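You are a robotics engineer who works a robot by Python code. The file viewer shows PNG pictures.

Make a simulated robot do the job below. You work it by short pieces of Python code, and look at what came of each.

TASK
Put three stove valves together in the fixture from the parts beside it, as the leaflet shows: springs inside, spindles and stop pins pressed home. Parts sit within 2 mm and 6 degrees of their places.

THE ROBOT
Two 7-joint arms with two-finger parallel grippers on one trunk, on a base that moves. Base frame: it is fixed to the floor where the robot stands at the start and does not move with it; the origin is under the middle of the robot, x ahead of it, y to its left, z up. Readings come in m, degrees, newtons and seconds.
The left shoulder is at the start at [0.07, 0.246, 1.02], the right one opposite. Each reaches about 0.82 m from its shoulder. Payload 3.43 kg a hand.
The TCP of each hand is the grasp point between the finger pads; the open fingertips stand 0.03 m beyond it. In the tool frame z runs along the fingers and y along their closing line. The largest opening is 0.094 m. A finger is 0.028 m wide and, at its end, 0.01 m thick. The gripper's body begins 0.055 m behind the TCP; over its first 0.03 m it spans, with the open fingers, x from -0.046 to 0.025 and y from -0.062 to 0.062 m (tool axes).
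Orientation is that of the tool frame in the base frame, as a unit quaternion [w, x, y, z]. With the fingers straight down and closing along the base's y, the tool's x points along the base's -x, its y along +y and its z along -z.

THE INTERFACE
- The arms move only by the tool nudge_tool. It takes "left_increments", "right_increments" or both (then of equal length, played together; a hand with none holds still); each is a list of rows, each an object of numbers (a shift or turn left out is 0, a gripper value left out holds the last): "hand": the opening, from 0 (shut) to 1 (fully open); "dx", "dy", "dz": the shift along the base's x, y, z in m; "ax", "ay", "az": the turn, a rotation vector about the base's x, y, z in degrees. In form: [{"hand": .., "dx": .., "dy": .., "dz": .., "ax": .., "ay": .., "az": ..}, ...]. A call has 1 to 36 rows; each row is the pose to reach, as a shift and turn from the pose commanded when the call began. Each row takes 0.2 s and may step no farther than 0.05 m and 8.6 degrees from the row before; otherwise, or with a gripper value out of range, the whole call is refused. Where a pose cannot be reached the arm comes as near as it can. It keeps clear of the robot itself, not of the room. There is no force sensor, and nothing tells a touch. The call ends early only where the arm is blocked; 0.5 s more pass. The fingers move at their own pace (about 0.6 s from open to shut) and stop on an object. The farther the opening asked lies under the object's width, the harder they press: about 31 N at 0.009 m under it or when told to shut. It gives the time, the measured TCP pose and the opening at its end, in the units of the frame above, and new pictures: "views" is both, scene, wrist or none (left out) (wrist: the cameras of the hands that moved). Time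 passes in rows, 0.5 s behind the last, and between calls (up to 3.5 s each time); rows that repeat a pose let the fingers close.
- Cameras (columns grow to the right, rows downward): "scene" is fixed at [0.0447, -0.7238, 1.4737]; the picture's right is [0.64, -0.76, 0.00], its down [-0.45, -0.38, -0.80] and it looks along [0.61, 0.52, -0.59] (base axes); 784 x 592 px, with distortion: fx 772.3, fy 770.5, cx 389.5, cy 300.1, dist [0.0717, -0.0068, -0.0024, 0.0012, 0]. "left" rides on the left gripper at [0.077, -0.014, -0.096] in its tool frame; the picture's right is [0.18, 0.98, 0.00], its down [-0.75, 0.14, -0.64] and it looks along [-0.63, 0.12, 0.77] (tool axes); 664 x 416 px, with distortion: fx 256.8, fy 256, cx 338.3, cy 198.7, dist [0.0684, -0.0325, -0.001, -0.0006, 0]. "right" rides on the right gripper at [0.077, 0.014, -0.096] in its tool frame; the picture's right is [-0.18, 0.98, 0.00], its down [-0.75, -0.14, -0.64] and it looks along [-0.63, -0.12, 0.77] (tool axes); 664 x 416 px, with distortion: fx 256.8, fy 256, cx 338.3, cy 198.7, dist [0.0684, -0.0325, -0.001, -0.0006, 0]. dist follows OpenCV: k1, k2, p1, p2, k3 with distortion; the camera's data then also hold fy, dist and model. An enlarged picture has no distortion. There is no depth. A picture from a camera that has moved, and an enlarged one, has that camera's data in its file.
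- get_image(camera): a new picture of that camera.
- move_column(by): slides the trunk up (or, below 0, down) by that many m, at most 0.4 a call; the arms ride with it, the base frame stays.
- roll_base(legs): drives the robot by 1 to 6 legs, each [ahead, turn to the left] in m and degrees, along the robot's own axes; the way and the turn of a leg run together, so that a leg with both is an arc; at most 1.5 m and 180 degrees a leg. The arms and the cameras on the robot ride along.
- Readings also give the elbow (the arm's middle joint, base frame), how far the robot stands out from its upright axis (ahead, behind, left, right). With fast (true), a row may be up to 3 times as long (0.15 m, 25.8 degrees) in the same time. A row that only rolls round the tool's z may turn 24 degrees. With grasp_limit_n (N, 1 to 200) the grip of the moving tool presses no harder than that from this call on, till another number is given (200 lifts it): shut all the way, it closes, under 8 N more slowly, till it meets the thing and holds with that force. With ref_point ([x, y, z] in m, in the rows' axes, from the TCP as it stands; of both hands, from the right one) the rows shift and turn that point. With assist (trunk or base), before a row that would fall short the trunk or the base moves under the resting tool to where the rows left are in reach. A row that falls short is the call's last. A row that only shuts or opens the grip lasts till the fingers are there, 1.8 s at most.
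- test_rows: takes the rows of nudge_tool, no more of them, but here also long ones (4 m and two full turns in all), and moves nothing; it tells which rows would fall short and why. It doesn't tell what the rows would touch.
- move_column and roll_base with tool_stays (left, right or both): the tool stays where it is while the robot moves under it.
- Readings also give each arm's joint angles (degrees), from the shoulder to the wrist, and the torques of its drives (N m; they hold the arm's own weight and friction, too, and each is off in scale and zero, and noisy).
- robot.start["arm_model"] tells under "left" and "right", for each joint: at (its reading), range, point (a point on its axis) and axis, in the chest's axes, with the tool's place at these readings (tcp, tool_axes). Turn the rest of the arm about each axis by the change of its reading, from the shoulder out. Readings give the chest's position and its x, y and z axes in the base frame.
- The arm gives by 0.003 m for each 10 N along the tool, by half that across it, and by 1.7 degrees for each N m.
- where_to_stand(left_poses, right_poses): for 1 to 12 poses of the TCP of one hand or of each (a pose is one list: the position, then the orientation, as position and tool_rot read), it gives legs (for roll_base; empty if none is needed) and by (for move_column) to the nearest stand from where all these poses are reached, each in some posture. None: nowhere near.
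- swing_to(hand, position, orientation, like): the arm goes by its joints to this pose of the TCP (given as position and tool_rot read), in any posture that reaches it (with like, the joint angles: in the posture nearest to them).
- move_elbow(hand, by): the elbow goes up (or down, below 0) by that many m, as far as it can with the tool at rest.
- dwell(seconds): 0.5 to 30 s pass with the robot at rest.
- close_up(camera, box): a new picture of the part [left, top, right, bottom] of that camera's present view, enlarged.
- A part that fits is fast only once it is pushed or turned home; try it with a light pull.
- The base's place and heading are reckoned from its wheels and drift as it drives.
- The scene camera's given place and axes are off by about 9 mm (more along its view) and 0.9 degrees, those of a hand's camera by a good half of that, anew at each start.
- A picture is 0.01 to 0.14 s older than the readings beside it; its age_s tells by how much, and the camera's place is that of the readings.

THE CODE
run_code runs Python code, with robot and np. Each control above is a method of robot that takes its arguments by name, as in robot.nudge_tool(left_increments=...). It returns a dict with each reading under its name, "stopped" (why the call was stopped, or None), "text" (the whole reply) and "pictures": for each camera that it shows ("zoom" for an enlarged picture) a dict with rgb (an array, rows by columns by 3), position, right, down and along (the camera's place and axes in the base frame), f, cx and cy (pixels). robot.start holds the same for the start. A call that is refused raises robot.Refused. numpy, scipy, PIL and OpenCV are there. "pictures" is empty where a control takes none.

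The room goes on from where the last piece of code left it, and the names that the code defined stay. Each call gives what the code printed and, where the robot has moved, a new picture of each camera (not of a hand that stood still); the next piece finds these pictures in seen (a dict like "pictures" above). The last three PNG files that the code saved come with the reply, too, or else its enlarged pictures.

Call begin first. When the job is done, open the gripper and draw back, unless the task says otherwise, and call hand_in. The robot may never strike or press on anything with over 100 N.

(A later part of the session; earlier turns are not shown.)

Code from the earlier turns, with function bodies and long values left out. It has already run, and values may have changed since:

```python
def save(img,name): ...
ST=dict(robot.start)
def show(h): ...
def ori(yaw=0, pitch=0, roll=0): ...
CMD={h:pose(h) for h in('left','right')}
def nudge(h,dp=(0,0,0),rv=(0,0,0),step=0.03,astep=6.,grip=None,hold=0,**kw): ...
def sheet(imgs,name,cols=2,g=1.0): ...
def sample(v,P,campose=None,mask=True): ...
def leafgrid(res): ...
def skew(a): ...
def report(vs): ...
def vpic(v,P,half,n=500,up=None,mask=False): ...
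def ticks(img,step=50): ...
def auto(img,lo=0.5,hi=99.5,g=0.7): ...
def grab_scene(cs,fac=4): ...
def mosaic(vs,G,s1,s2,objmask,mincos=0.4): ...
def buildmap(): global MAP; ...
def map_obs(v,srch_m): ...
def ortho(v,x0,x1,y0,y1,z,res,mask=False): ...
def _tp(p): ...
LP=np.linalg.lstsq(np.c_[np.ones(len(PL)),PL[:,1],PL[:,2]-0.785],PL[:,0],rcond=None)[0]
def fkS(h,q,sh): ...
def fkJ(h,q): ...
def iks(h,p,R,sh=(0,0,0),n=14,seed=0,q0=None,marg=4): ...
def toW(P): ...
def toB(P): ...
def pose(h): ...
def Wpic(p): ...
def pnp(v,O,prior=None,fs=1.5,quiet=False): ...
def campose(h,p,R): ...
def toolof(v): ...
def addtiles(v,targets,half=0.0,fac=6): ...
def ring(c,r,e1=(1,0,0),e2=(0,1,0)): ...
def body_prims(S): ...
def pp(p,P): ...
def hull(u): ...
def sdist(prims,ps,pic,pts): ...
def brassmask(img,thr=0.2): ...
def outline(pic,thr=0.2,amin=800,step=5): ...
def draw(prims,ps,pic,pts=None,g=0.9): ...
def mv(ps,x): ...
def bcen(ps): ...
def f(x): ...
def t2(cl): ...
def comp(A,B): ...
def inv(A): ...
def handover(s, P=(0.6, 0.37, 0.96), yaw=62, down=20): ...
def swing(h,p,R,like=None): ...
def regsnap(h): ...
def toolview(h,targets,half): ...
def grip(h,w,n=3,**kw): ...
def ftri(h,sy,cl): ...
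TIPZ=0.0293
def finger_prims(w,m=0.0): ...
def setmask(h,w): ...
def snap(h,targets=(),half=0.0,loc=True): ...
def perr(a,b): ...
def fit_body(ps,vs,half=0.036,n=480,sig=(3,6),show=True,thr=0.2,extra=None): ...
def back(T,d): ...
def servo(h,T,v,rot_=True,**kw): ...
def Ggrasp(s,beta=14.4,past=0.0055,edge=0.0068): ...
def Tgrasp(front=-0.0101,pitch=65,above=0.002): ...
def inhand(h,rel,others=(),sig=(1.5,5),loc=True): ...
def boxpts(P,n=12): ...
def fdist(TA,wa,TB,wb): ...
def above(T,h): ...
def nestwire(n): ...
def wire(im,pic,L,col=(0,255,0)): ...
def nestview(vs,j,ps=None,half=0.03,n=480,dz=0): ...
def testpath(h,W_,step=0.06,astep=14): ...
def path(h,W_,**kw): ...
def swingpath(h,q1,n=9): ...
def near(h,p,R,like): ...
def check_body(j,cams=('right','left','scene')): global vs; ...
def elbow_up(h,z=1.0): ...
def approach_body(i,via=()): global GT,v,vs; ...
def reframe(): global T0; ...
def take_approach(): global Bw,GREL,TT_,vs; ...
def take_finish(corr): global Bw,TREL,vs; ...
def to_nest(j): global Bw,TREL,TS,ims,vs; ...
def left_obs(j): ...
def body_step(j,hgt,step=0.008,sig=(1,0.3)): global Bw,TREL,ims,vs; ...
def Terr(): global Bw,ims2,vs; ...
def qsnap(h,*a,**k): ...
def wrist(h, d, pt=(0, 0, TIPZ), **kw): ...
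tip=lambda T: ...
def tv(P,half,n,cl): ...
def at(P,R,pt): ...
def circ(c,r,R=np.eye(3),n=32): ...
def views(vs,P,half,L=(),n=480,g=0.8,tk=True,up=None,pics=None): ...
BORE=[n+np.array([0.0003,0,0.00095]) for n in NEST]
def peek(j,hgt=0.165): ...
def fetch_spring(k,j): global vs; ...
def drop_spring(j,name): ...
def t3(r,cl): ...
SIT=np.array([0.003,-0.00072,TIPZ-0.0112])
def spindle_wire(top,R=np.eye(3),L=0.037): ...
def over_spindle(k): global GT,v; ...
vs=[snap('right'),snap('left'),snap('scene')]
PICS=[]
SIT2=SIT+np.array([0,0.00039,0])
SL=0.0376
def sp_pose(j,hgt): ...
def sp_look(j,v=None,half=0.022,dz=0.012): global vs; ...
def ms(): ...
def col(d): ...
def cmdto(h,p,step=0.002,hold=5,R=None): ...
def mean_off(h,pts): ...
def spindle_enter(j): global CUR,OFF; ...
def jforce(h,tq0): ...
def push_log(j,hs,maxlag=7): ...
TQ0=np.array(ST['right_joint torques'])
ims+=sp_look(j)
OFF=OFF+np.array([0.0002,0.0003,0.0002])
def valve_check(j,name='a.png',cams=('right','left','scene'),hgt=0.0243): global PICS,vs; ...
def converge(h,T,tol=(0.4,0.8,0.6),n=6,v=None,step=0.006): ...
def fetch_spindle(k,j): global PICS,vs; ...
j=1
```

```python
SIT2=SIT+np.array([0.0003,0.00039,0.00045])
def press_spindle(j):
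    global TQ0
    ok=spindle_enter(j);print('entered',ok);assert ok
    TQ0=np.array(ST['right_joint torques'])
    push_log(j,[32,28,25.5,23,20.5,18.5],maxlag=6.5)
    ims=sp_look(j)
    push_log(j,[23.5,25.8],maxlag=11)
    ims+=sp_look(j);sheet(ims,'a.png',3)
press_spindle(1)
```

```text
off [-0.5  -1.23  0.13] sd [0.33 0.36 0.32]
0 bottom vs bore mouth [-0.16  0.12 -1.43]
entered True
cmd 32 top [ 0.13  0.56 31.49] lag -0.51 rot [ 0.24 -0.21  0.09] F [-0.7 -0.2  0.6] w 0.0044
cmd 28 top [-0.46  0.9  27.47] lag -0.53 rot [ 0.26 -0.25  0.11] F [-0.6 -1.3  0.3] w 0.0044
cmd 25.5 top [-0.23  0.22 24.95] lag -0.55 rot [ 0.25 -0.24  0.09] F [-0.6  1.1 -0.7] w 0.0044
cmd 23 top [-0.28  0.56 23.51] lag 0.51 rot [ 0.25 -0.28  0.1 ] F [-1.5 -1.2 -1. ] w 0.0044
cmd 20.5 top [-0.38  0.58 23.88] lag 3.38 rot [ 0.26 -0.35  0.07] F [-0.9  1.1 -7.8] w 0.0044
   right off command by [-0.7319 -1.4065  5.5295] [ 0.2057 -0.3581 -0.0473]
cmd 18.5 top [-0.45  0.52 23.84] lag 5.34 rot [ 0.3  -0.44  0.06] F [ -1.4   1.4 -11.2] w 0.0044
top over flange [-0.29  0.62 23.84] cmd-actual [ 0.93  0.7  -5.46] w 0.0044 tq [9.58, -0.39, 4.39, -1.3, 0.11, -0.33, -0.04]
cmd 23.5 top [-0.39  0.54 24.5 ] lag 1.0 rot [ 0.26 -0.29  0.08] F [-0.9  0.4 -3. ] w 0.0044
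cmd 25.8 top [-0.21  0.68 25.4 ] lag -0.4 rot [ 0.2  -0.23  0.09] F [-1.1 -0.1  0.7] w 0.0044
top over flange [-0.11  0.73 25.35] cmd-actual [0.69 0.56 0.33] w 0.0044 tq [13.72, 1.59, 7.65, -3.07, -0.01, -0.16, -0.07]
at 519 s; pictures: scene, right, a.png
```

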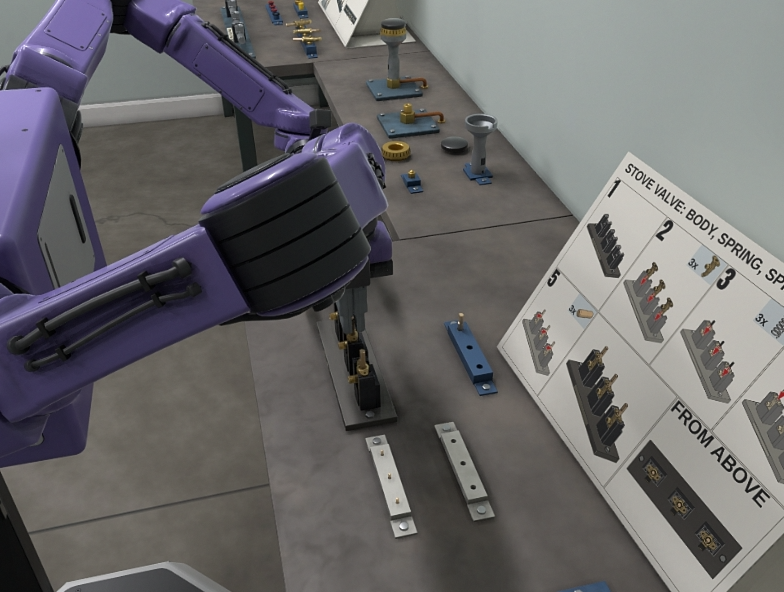

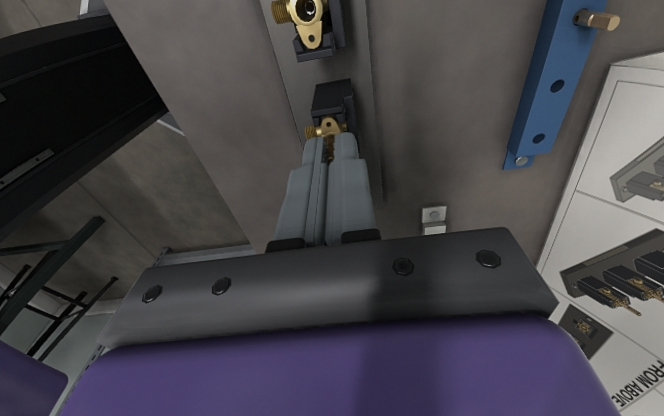

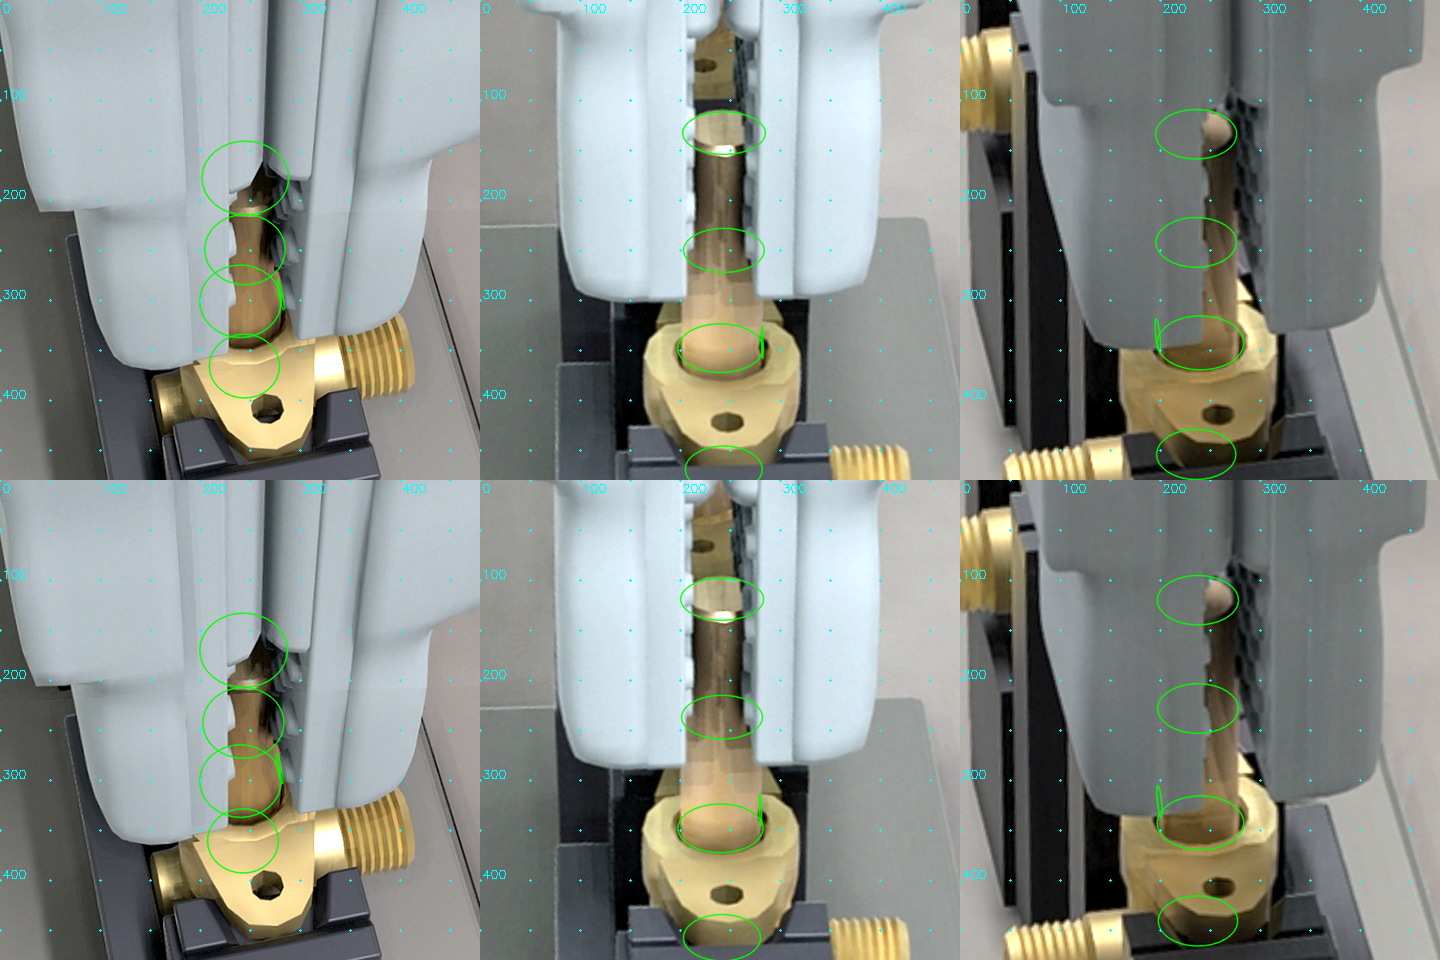

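```python
OFF=OFF+np.array([0,0.0003,0])
push_log(j,[23.3])
print(grip('right',0.014,n=4));nudge('right',(0,0,0.025),step=0.006)
valve_check(j,'b.png',hgt=0.0246)
left_obs(0);SIT2=SIT+np.array([0,0.00039,0])
j=0;fetch_spindle(0,0)
```

```text
cmd 23.3 top [-0.39 -0.09 24.43] lag 1.13 rot [ 0.35 -0.34  0.12] F [-1.2 -0.8 -2.9] w 0.0044
0.0134
left p [0.5837 0.4461 0.9302] x [ 0.001 -0.307  0.952] y [-1.    -0.006 -0.001] z [ 0.006 -0.952 -0.307] w 0.0943 q [159.3, 69.2, -5.8, 111.8, 25.8, -72.1, 82.4]
elbow [ 0.512  -0.001   1.1352]
  err [-0.19 -1.58 19.36] [ 0.06 -0.2   0.09]
  err [-0.89  0.76 -1.88] [ 0.07 -0.24  0.11]
  err [0.5  0.12 0.38] [ 0.13 -0.32  0.1 ]
  err [-0.6  -0.14  0.62] [ 0.15 -0.31  0.02]
  err [-0.51  0.44 -0.17] [ 0.1  -0.29  0.02]
  err [ 0.01  0.9  -0.65] [ 0.11 -0.27  0.07]
  err [0.01 0.31 0.25] [ 0.09 -0.29  0.06]
0.0046
0.0046
left p [0.584  0.4458 0.93  ] x [ 0.002 -0.306  0.952] y [-1.    -0.006 -0.   ] z [ 0.006 -0.952 -0.306] w 0.0943 q [159.3, 69.1, -5.7, 111.8, 25.9, -72.2, 82.6]
  pnp right shift [-0.75  1.64  0.97] [-0.01  0.05  0.02] [(22, 0.017), (56, 0.417)]
  pnp left shift [-0.46  1.06  0.51] [ 0.02  0.   -0.06] [(3, 0.093), (153, 0.234)]
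(array([-0.9 , -0.62,  0.45]), array([ 0.05, -0.24,  0.1 ]))
at 547 s; pictures: scene, right, left, b.png, a.png
```

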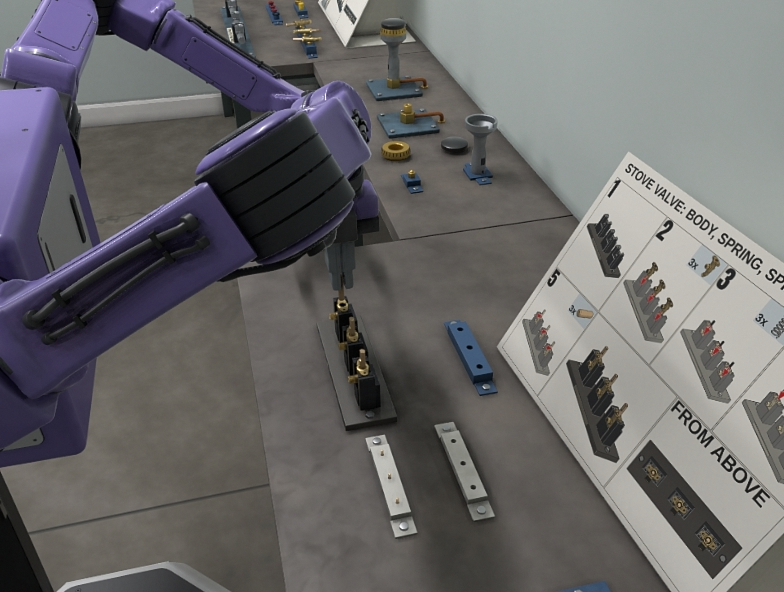

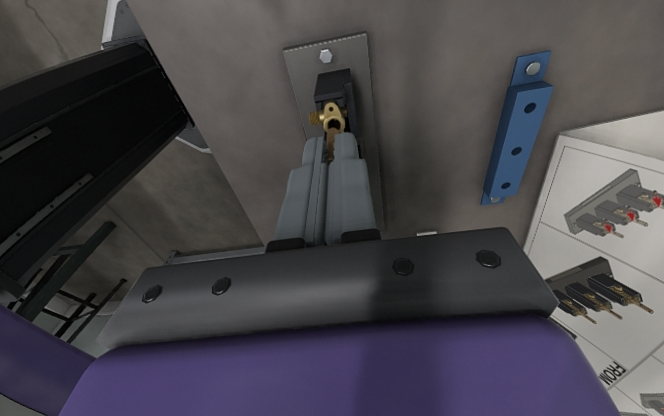

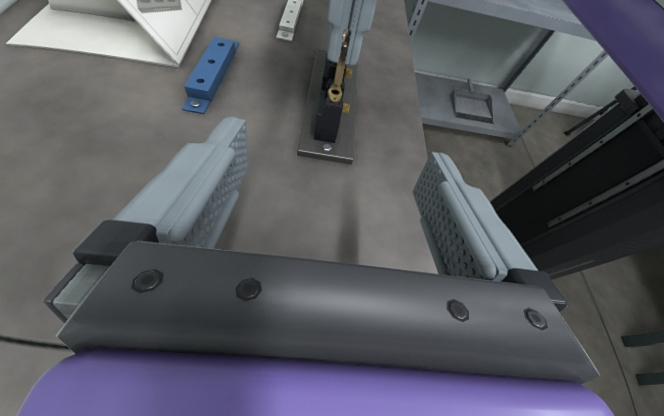

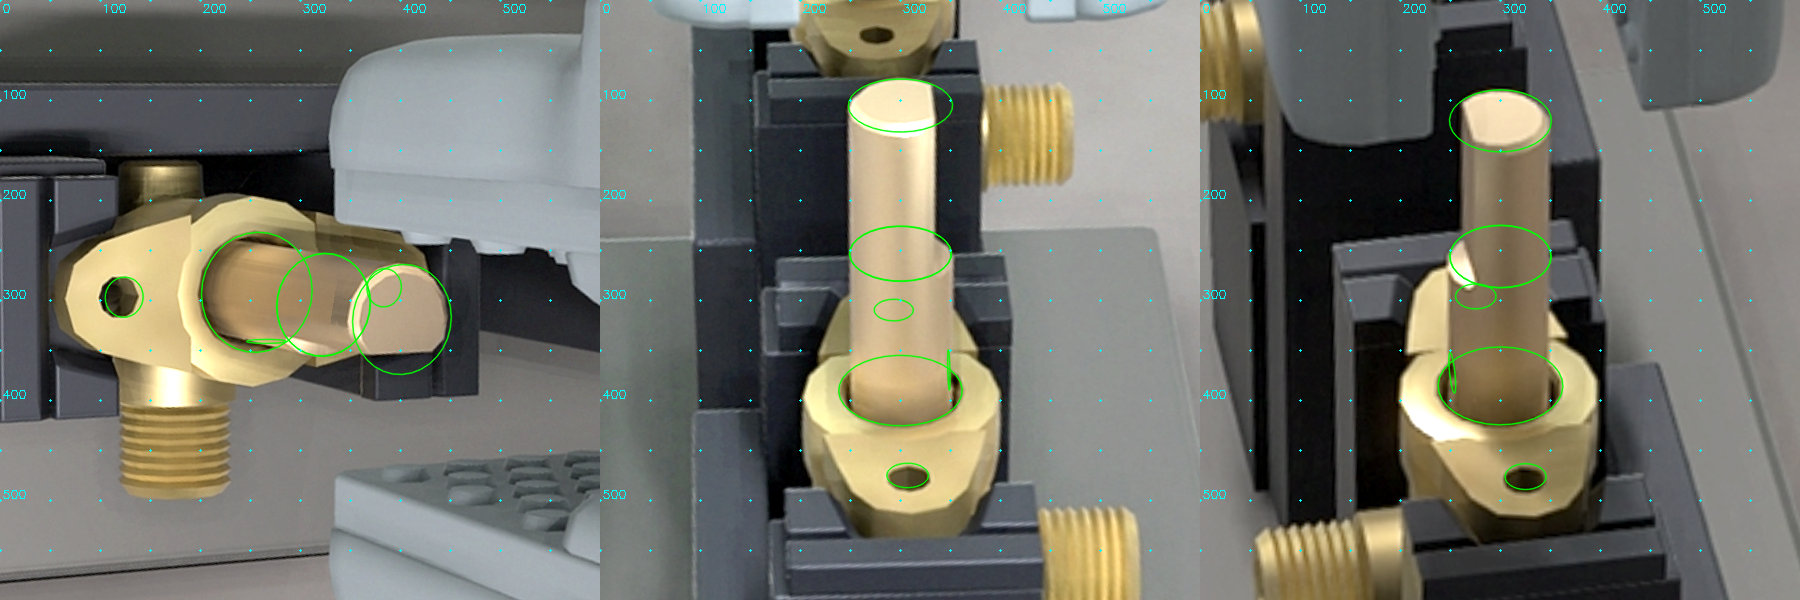

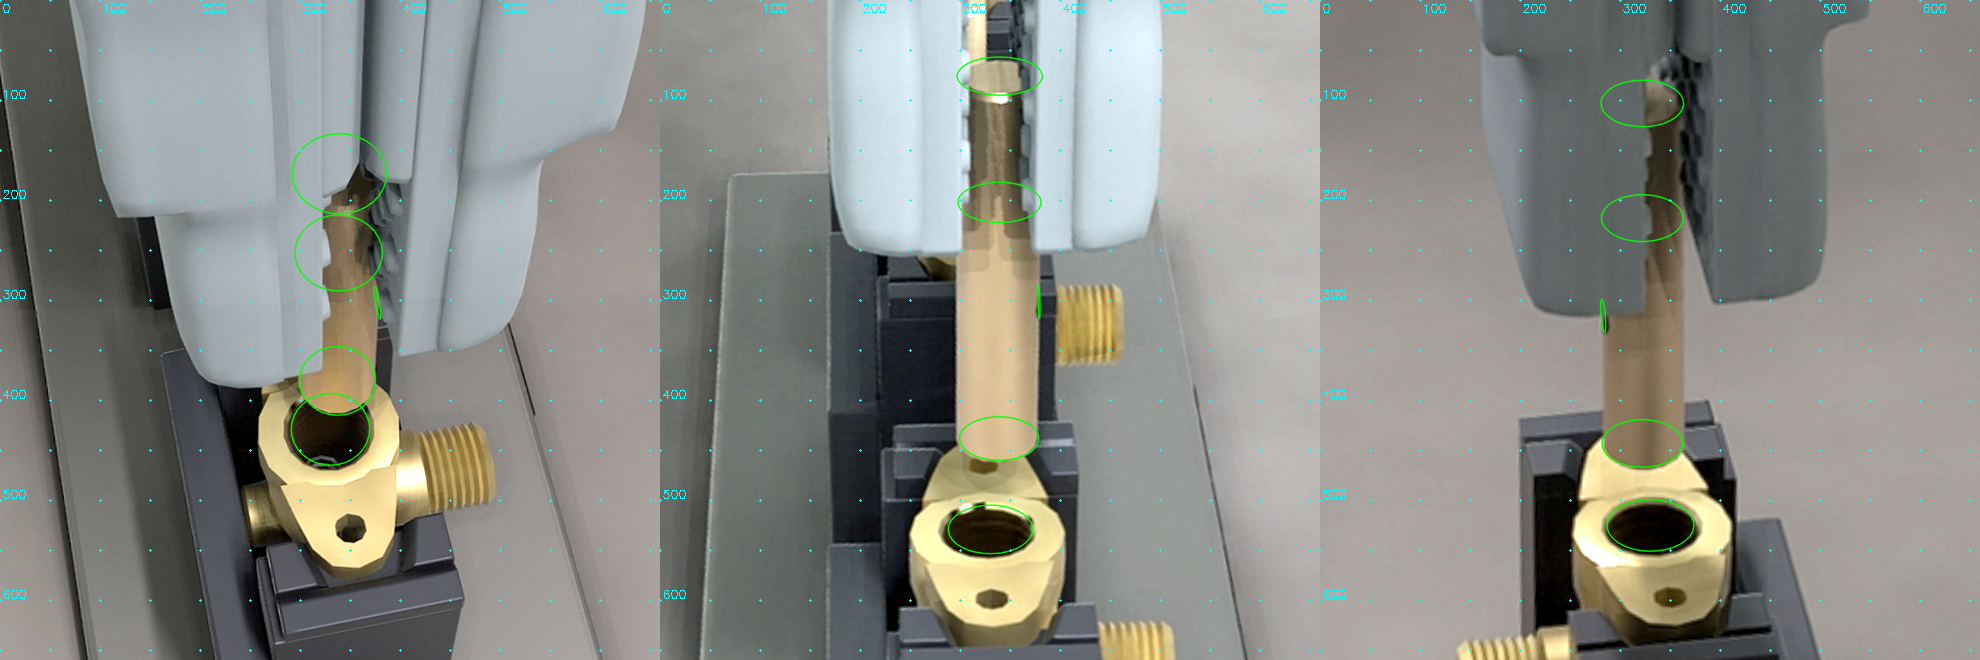

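```python
SIT2=SIT+np.array([0,0.00047,0.0001])
press_spindle(0)
```

```text
off [-1.15 -0.75  0.08] sd [0.35 0.22 0.37]
0 bottom vs bore mouth [ 0.26 -0.13 -1.7 ]
entered True
cmd 32 top [ 0.36 -0.38 31.6 ] lag -0.4 rot [ 0.12 -0.3   0.12] F [-0.4  0.3  0.1] w 0.0046
cmd 28 top [ 0.16 -0.79 28.86] lag 0.86 rot [ 0.15 -0.33  0.12] F [-0.1  0.5 -0.1] w 0.0046
cmd 25.5 top [ 0.43 -0.25 25.7 ] lag 0.2 rot [ 0.12 -0.32  0.12] F [-0.8 -0.5  0.7] w 0.0046
cmd 23 top [ 0.09 -0.1  24.96] lag 1.96 rot [ 0.09 -0.29  0.1 ] F [ 0.2  0.9 -4.3] w 0.0046
   right off command by [-0.8855 -2.6955  4.1219] [ 0.0522 -0.4101  0.0037]
cmd 20.5 top [ 0.03 -0.11 25.03] lag 4.53 rot [ 0.17 -0.43  0.08] F [-0.7  1.5 -8.9] w 0.0046
   right off command by [-0.9459 -2.6157  6.1219] [ 0.0012 -0.5127  0.0037]
cmd 18.5 top [-0.04 -0.03 24.98] lag 6.48 rot [ 0.2  -0.5   0.06] F [ -1.    1.7 -13. ] w 0.0046
top over flange [ 0.13  0.01 24.96] cmd-actual [ 1.18  0.81 -6.53] w 0.0046 tq [9.08, 0.31, 3.77, -1.29, 0.08, -0.36, -0.04]
cmd 23.5 top [-0.06  0.11 25.11] lag 1.61 rot [ 0.15 -0.37  0.1 ] F [-0.6  1.  -4.8] w 0.0046
cmd 25.8 top [ 0.01 -0.21 25.49] lag -0.31 rot [ 0.12 -0.33  0.13] F [-0.4  1.1 -0.4] w 0.0046
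top over flange [ 0.09 -0.13 25.47] cmd-actual [1.16 0.92 0.25] w 0.0046 tq [13.56, 2.56, 7.39, -3.48, -0.06, -0.13, -0.05]
at 570 s; pictures: scene, right, a.png
```

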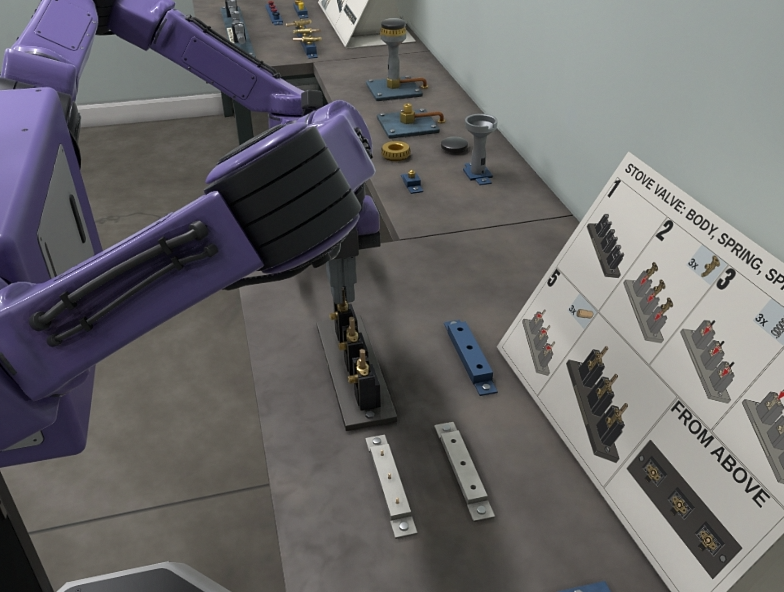

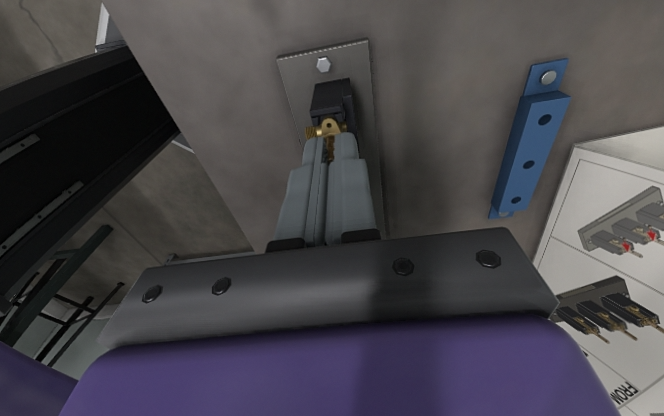

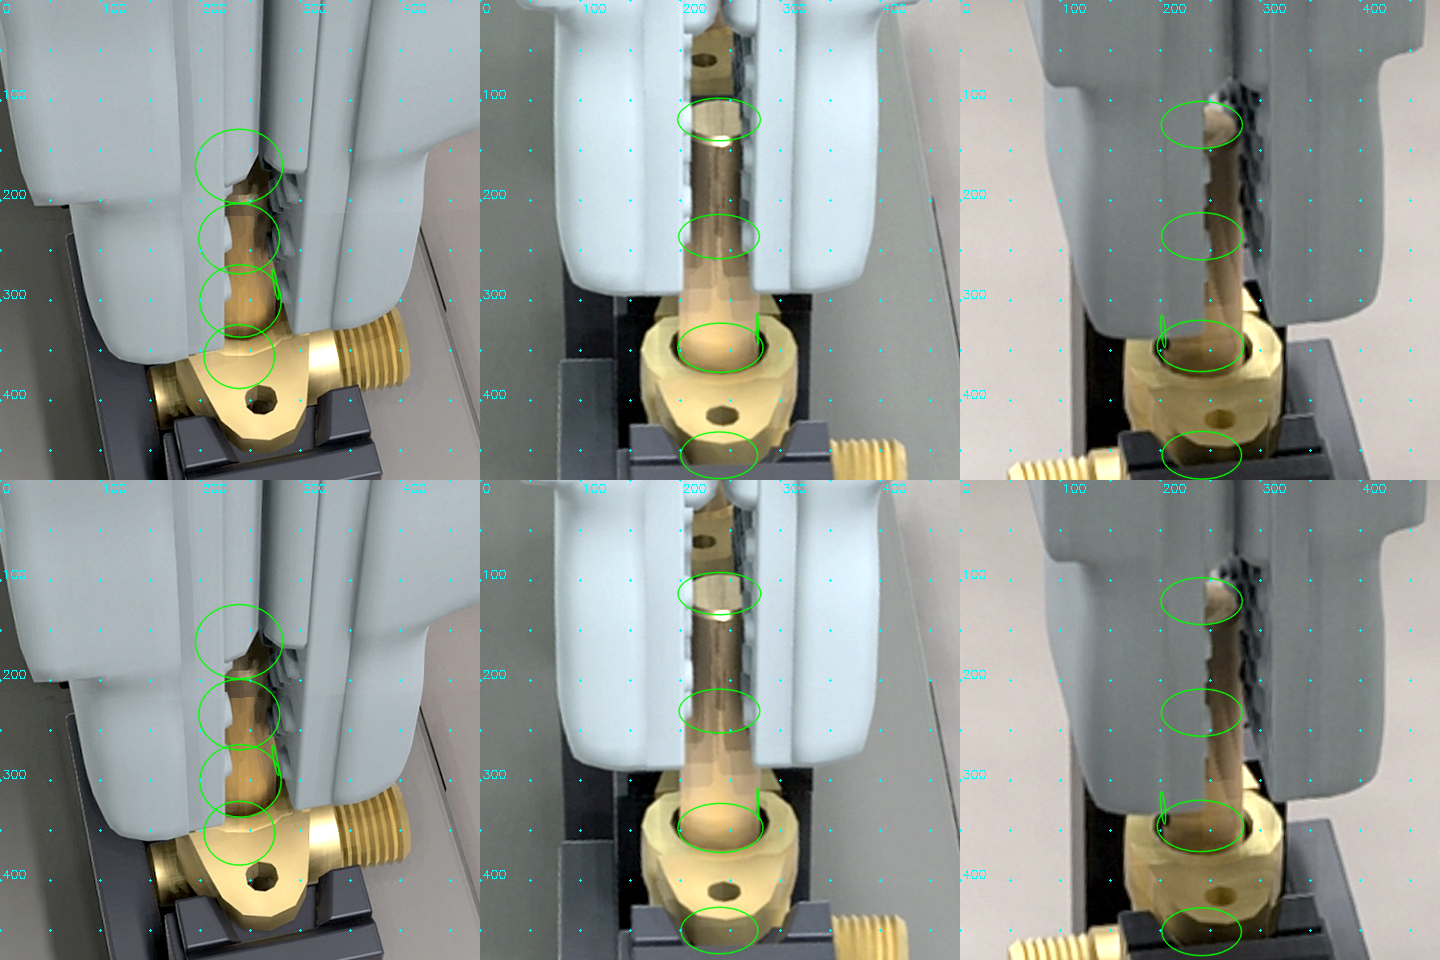

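```python
push_log(j,[27.0]);sheet(sp_look(j),'b.png',3)
push_log(j,[25.3,23.3])
print(grip('right',0.014,n=4));nudge('right',(0,0,0.025),step=0.006)
valve_check(j,'a.png',hgt=0.0246)
```

```text
cmd 27.0 top [ 0.03  0.05 26.16] lag -0.84 rot [ 0.11 -0.31  0.14] F [0.1 0.3 0.6] w 0.0046
top over flange [ 0.11  0.12 26.2 ] cmd-actual [1.13 0.67 0.73] w 0.0046 tq [13.85, 3.14, 7.5, -3.77, -0.13, -0.17, -0.03]
cmd 25.3 top [ 0.03 -0.17 25.11] lag -0.19 rot [ 0.12 -0.31  0.11] F [ 0.   1.3 -0. ] w 0.0046
cmd 23.3 top [-0.01 -0.22 25.1 ] lag 1.8 rot [ 0.17 -0.36  0.09] F [-0.7  0.8 -4.7] w 0.0046
0.0137
at 577 s; pictures: scene, right, b.png, a.png
```

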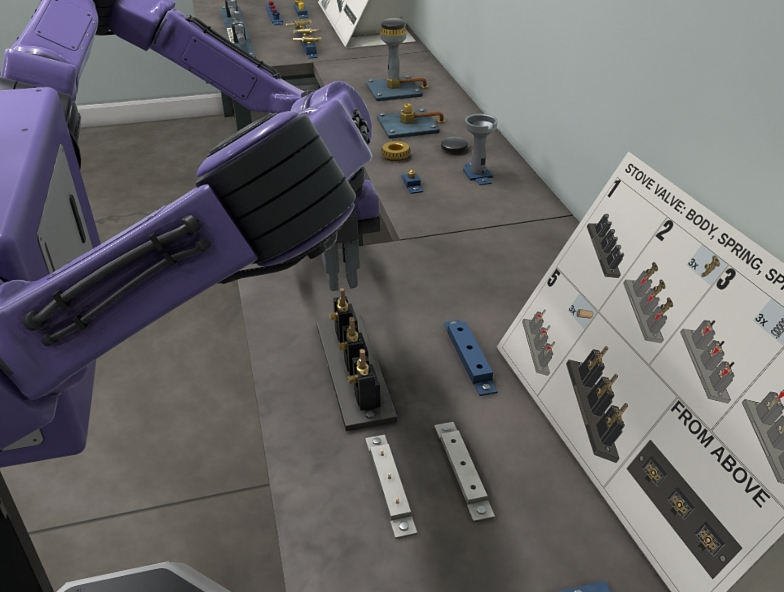

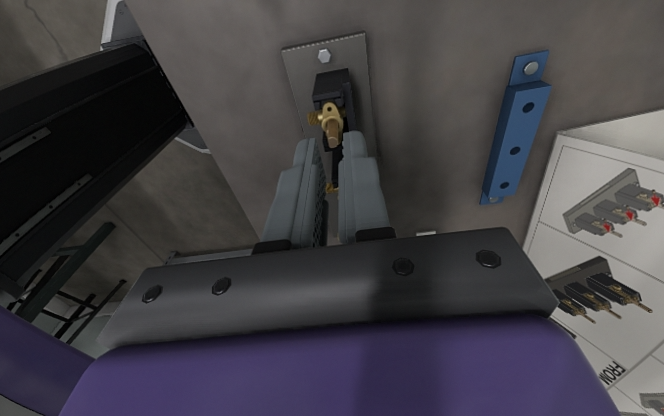

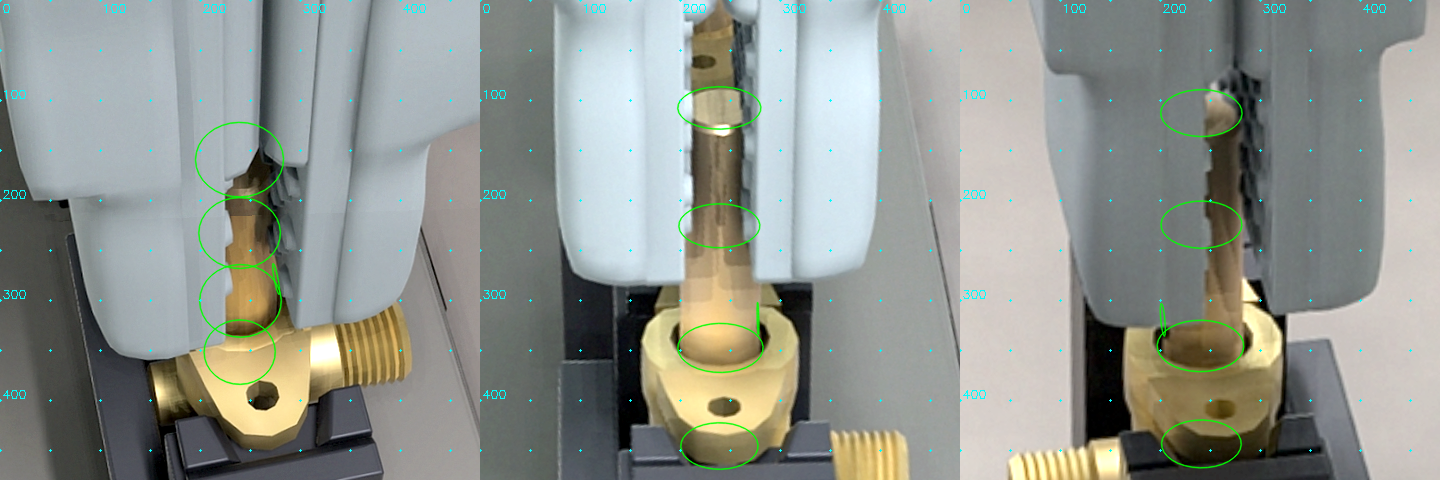

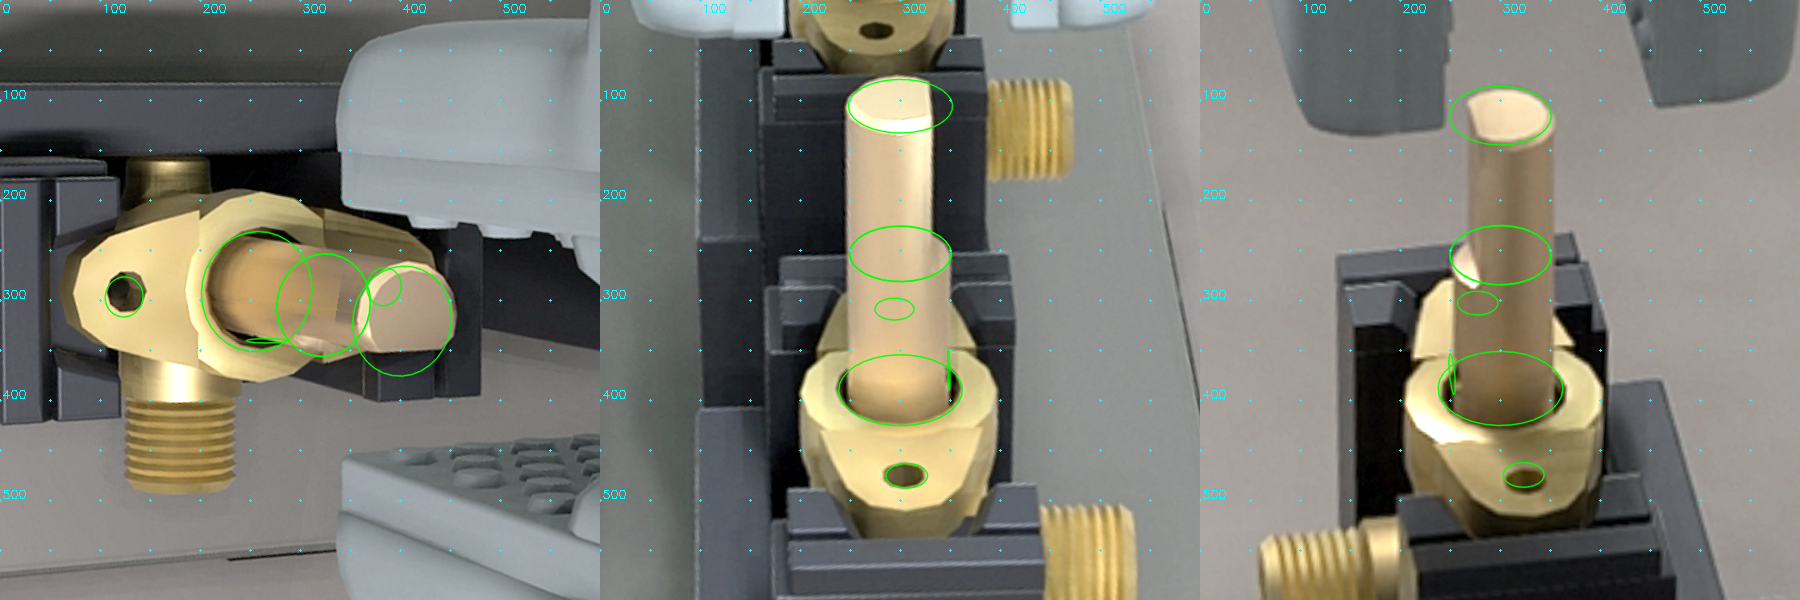

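```python
CORN=np.array([0.0138,0,TIPZ])
PIN=[np.array([0.5856,0.016+d,0.8162]) for d in(0.0352,0,-0.0352)]
KEY=[('right',*at(PIN[k]-[0,0,0.006],ori(0,45,0),CORN)) for k in(0,2)]+[('right',*at(BORE[j]+[-0.008,0,0.002],ori(0,45,180),CORN)) for j in(0,2)]+[('right',*at(BORE[j]+[-0.008,0,0.002],ori(0,85,180),[-0.008,0,TIPZ])) for j in(0,2)]
for sh in[(-0.08,0,0),(-0.12,0,0),(-0.12,0,0.05),(-0.15,0,0.03)]:
    print(sh)
    for h,p,R in KEY:
        s=[x for x in iks(h,p,R,sh,n=20) if x[2][2]>0.95];a=[x for x in s if x[1][5]<0];b=[x for x in s if x[1][5]>0]
        print('  ',p.round(2),*[(round(x[0][0]),x[0][1].round(0).astype(int).tolist(),x[0][2].round(2).tolist()) if x else None for x in(a,b)])
nudge('right',(0,0,0.03),step=0.015)
assert path('right',[([0.68,0.03,0.97],ori(0,15,90))],step=0.02)
v=snap('right');o=np.array([LP[0]+LP[1]*0.05+LP[2]*0.07,0.05,0.855]);addtiles(v,[o,o+[0.008,-0.11,0.0]],0.055)
GLF=leafgrid(0.00008);img=auto(sample(v,GLF[1400:2750,1800:3700],mask=False)[0].astype(np.uint8),g=0.8);save(ticks(img),'a.png')
```

```text
(-0.08, 0, 0)
   [0.57 0.05 0.84] (15, [67, 52, 93, 129, -127, -93, 110], [0.33, -0.27, 1.0]) (15, [105, 44, 55, 129, 11, 79, -99], [0.37, -0.24, 1.12])
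   [ 0.57 -0.02  0.84] (12, [96, 64, 63, 132, -130, -74, 109], [0.3, -0.3, 1.08]) (12, [99, 63, 60, 132, 9, 73, -111], [0.3, -0.3, 1.09])
   [0.55 0.28 0.87] (29, [75, 6, 90, 106, -109, -121, -45], [0.43, -0.06, 1.0]) (29, [80, 6, 86, 106, -4, 117, 59], [0.44, -0.06, 1.03])
   [0.55 0.15 0.87] (17, [80, 33, 85, 127, -112, -110, -50], [0.4, -0.19, 1.03]) (17, [83, 32, 83, 127, -1, 109, 61], [0.41, -0.19, 1.04])
   [0.55 0.28 0.87] (23, [78, 0, 67, 104, -137, -134, -19], [0.43, -0.03, 1.01]) (25, [73, 2, 70, 104, -61, 133, 58], [0.43, -0.04, 0.99])
   [0.55 0.15 0.87] (19, [96, 15, 49, 125, -133, -133, -3], [0.44, -0.11, 1.09]) (19, [74, 28, 67, 125, -66, 126, 63], [0.4, -0.17, 1.0])
(-0.12, 0, 0)
   [0.57 0.05 0.84] (23, [77, 49, 85, 121, -125, -85, 108], [0.32, -0.26, 1.03]) (23, [95, 46, 66, 121, 12, 78, -108], [0.33, -0.24, 1.09])
   [ 0.57 -0.02  0.84] (20, [96, 59, 64, 124, -128, -69, 105], [0.28, -0.29, 1.09]) (20, [141, 0, 7, 124, 4, 34, -20], [0.32, -0.05, 1.29])
   [0.55 0.28 0.87] (29, [78, 6, 88, 99, -111, -111, -52], [0.4, -0.06, 1.02]) (29, [81, 6, 86, 99, 1, 109, 59], [0.4, -0.06, 1.03])
   [0.55 0.15 0.87] (25, [85, 32, 82, 119, -113, -100, -56], [0.37, -0.18, 1.05]) (25, [84, 32, 83, 119, 4, 101, 61], [0.37, -0.18, 1.05])
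   [0.55 0.28 0.87] (23, [81, 0, 66, 98, -141, -123, -24], [0.4, -0.03, 1.02]) (26, [73, 3, 72, 98, -55, 122, 64], [0.39, -0.04, 0.99])
   [0.55 0.15 0.87] (25, [99, 15, 48, 119, -138, -121, -8], [0.4, -0.11, 1.1]) (25, [75, 29, 69, 119, -58, 115, 69], [0.37, -0.17, 1.0])
(-0.12, 0, 0.05)
   [0.57 0.05 0.84] (27, [63, 47, 92, 117, -136, -84, 105], [0.3, -0.25, 1.03]) (27, [98, 39, 54, 117, 9, 71, -95], [0.35, -0.22, 1.15])
   [ 0.57 -0.02  0.84] (24, [68, 60, 86, 120, -137, -71, 100], [0.27, -0.29, 1.07]) (24, [91, 56, 61, 120, 7, 66, -106], [0.29, -0.28, 1.12])
   [0.55 0.28 0.87] (28, [76, 5, 83, 96, -117, -104, -51], [0.39, -0.06, 1.06]) (28, [76, 5, 83, 96, -3, 104, 63], [0.39, -0.06, 1.06])
   [0.55 0.15 0.87] (28, [106, 20, 54, 116, -116, -80, -42], [0.38, -0.13, 1.19]) (28, [94, 27, 65, 116, 10, 89, 80], [0.38, -0.16, 1.14])
   [0.55 0.28 0.87] (18, [80, -5, 58, 92, -141, -121, -17], [0.39, -0.01, 1.06]) (24, [68, 1, 69, 92, -57, 118, 70], [0.38, -0.04, 1.01])
   [0.55 0.15 0.87] (26, [100, 3, 37, 112, -132, -122, 6], [0.4, -0.05, 1.16]) (32, [52, 31, 84, 112, -68, 103, 67], [0.32, -0.18, 0.97])
(-0.15, 0, 0.03)
   [0.57 0.05 0.84] (31, [101, 38, 55, 113, -127, -67, 119], [0.32, -0.22, 1.14]) (31, [91, 42, 67, 113, 12, 73, -107], [0.31, -0.23, 1.1])
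   [ 0.57 -0.02  0.84] (28, [88, 56, 69, 116, -132, -66, 102], [0.26, -0.28, 1.09]) (28, [92, 55, 65, 116, 13, 64, -111], [0.27, -0.28, 1.1])
   [0.55 0.28 0.87] (28, [78, 5, 85, 92, -116, -101, -57], [0.37, -0.05, 1.05]) (28, [79, 5, 84, 92, 2, 101, 61], [0.37, -0.05, 1.05])
   [0.55 0.15 0.87] (32, [102, 24, 62, 112, -115, -81, -52], [0.35, -0.15, 1.15]) (32, [82, 30, 81, 112, 5, 94, 63], [0.34, -0.18, 1.07])
   [0.55 0.28 0.87] (20, [82, -3, 61, 90, -144, -115, -23], [0.37, -0.02, 1.05]) (25, [70, 2, 72, 90, -52, 112, 71], [0.35, -0.04, 1.0])
   [0.55 0.15 0.87] (28, [103, 5, 39, 110, -136, -114, -1], [0.37, -0.07, 1.15]) (34, [53, 30, 88, 110, -63, 98, 67], [0.29, -0.18, 0.95])
  pnp right shift [-0.07  0.8   0.35] [ 0.16  0.1  -0.02] [(52, 0.021), (121, 0.259)]
at 581 s; pictures: scene, right, a.png
```

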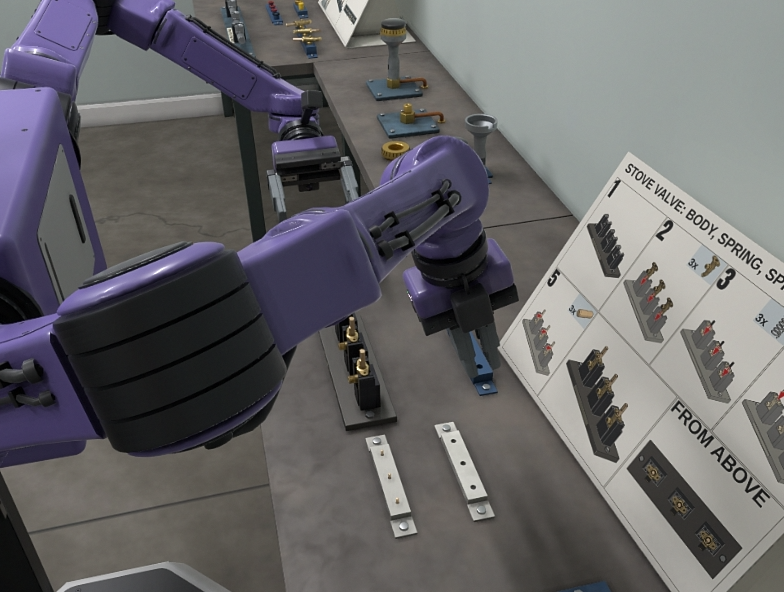

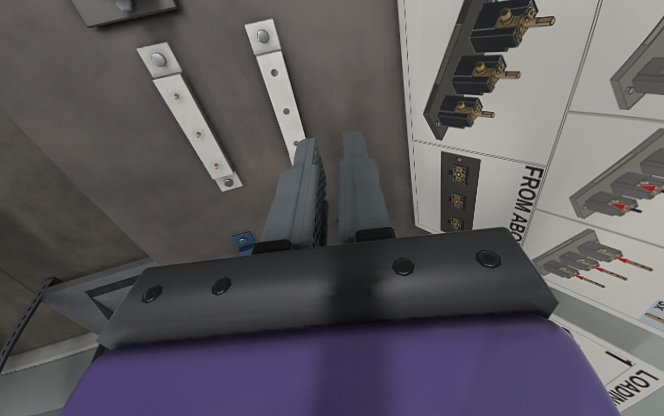

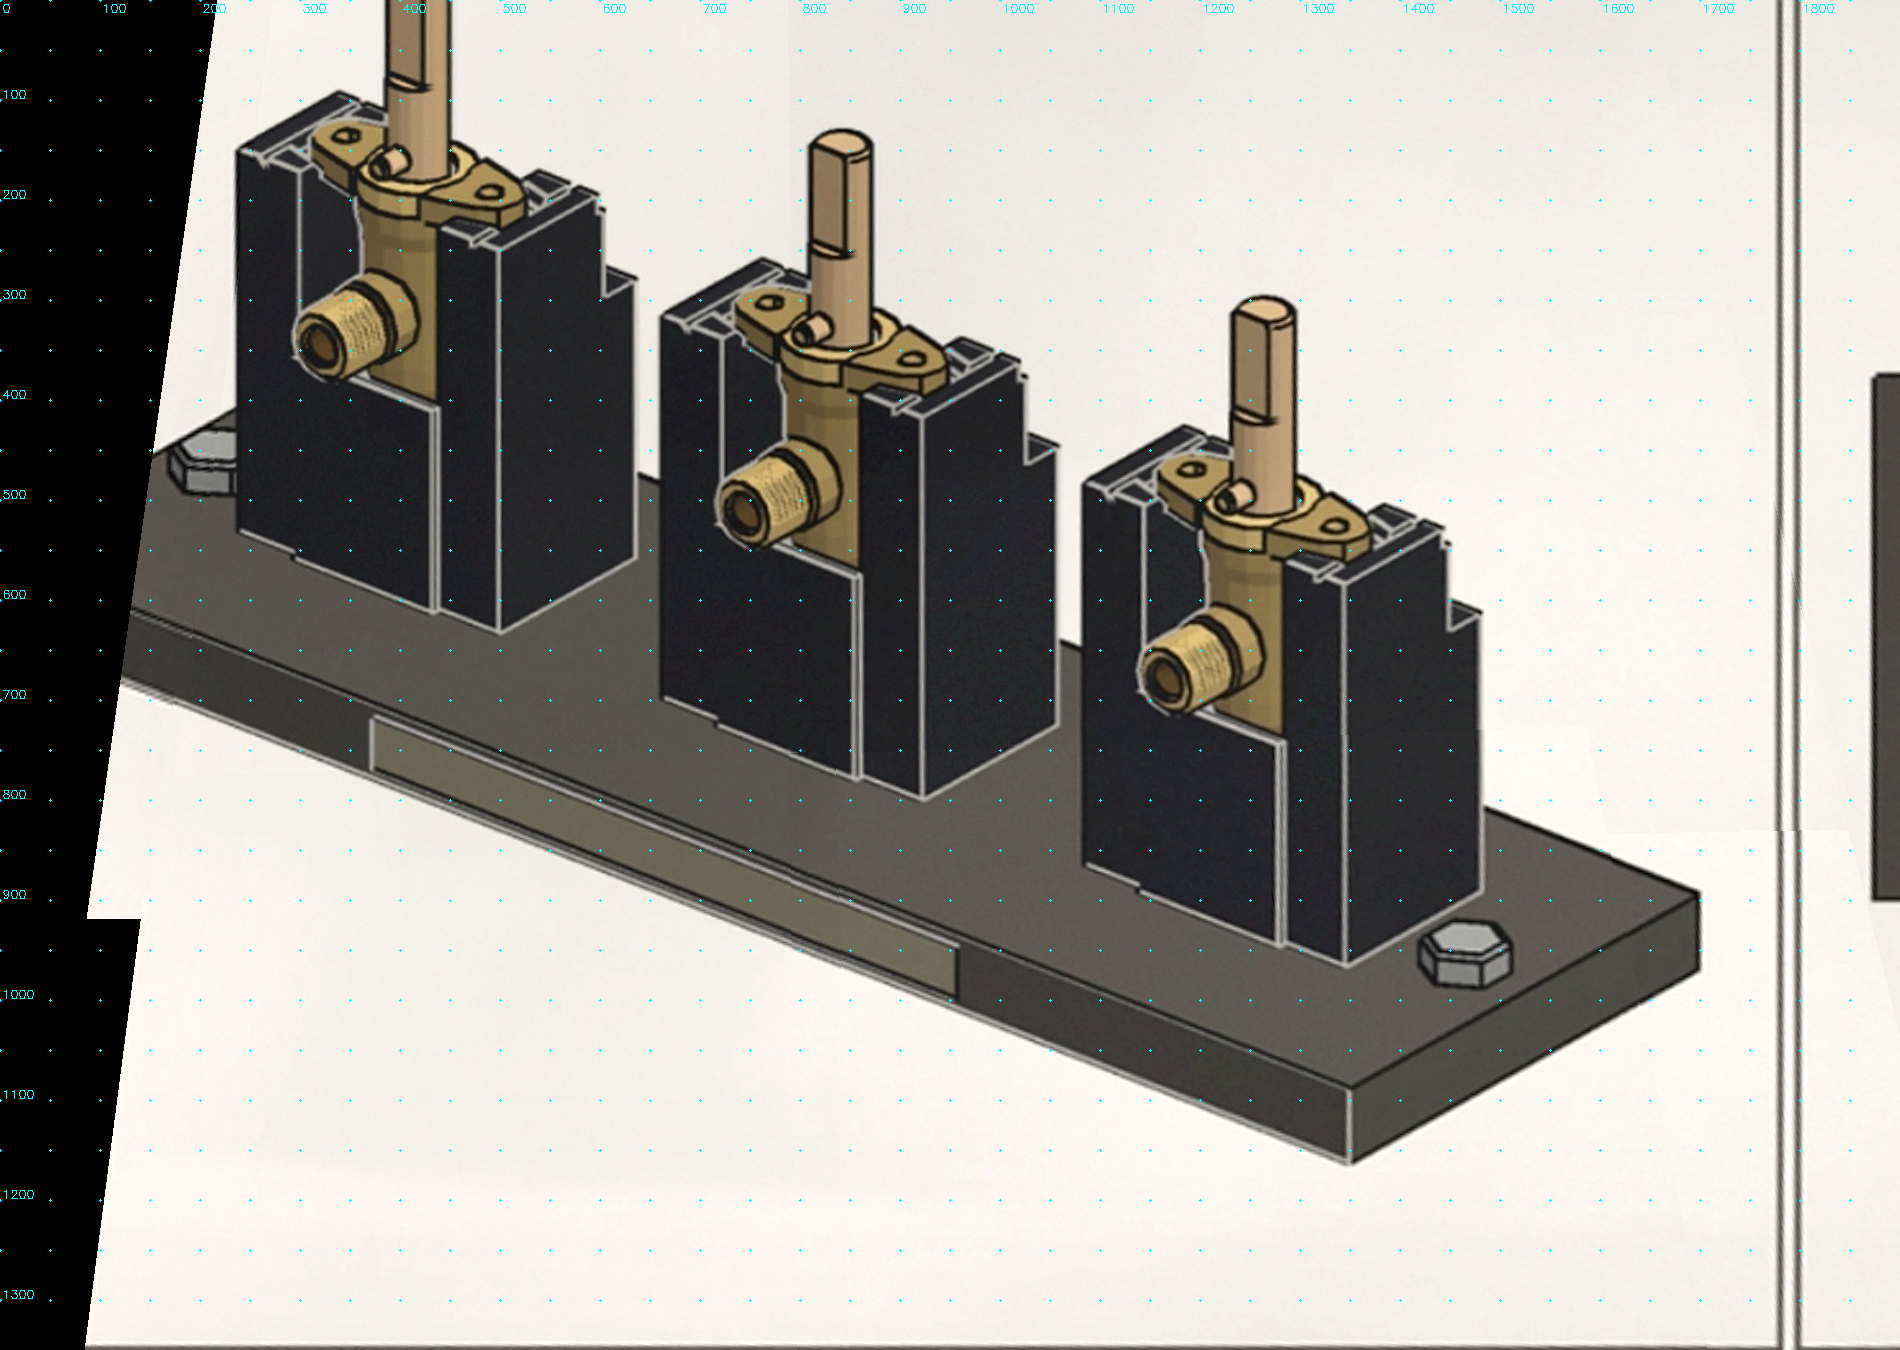

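```python
import inspect
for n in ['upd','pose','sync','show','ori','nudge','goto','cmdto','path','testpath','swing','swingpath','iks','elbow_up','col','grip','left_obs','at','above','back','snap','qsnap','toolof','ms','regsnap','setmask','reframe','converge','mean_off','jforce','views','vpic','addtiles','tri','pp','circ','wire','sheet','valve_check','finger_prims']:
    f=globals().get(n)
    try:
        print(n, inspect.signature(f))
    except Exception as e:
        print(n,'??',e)
show()
```

```text
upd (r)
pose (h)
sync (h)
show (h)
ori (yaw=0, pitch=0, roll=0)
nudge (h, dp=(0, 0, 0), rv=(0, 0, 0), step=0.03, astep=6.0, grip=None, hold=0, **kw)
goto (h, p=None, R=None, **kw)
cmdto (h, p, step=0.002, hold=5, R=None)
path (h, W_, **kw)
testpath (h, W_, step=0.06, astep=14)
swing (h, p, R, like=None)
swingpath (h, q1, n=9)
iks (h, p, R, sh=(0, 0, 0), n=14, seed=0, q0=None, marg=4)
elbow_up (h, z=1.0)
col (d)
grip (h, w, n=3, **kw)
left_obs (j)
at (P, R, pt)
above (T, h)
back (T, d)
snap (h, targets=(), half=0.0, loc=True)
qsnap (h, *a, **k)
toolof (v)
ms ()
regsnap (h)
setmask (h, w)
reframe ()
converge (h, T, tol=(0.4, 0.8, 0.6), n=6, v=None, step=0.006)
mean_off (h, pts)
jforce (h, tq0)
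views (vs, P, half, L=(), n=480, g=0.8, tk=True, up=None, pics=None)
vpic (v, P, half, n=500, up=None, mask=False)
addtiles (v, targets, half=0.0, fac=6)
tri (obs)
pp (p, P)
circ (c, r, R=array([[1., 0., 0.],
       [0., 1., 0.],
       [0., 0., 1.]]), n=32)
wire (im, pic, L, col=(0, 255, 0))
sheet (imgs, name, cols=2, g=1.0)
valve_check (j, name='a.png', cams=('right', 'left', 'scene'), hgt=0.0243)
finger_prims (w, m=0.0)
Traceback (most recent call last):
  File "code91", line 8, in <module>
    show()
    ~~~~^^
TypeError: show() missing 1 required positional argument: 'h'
at 581 s; pictures: none, as the robot has not moved
```

```python
show('left'); show('right')
```

```text
left p [0.5845 0.4453 0.9307] x [ 0.001 -0.309  0.951] y [-1.    -0.009 -0.002] z [ 0.01  -0.951 -0.309] w 0.0943 q [158.9, 69.2, -5.5, 111.7, 25.8, -72.1, 82.4]
right p [0.6819 0.0277 0.9699] x [-0.008  1.    -0.001] y [0.966 0.008 0.259] z [ 0.259  0.001 -0.966] w 0.0137 q [131.0, 39.8, 54.5, 108.5, 81.9, 79.3, -54.2]
at 581 s; pictures: none, as the robot has not moved
```

```python
r=robot.get_image(camera='scene')
from PIL import Image
Image.fromarray(r['pictures']['scene']['rgb']).save('s.png')
vs=snap('scene',loc=False)
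ims=views([vs],PIN[1]-[0,0,0.004],0.05,n=700)+views([vs],BORE[1],0.09,n=700)
sheet(ims,'a.png',2)
```

```text
at 581 s; pictures: s.png, a.png
```

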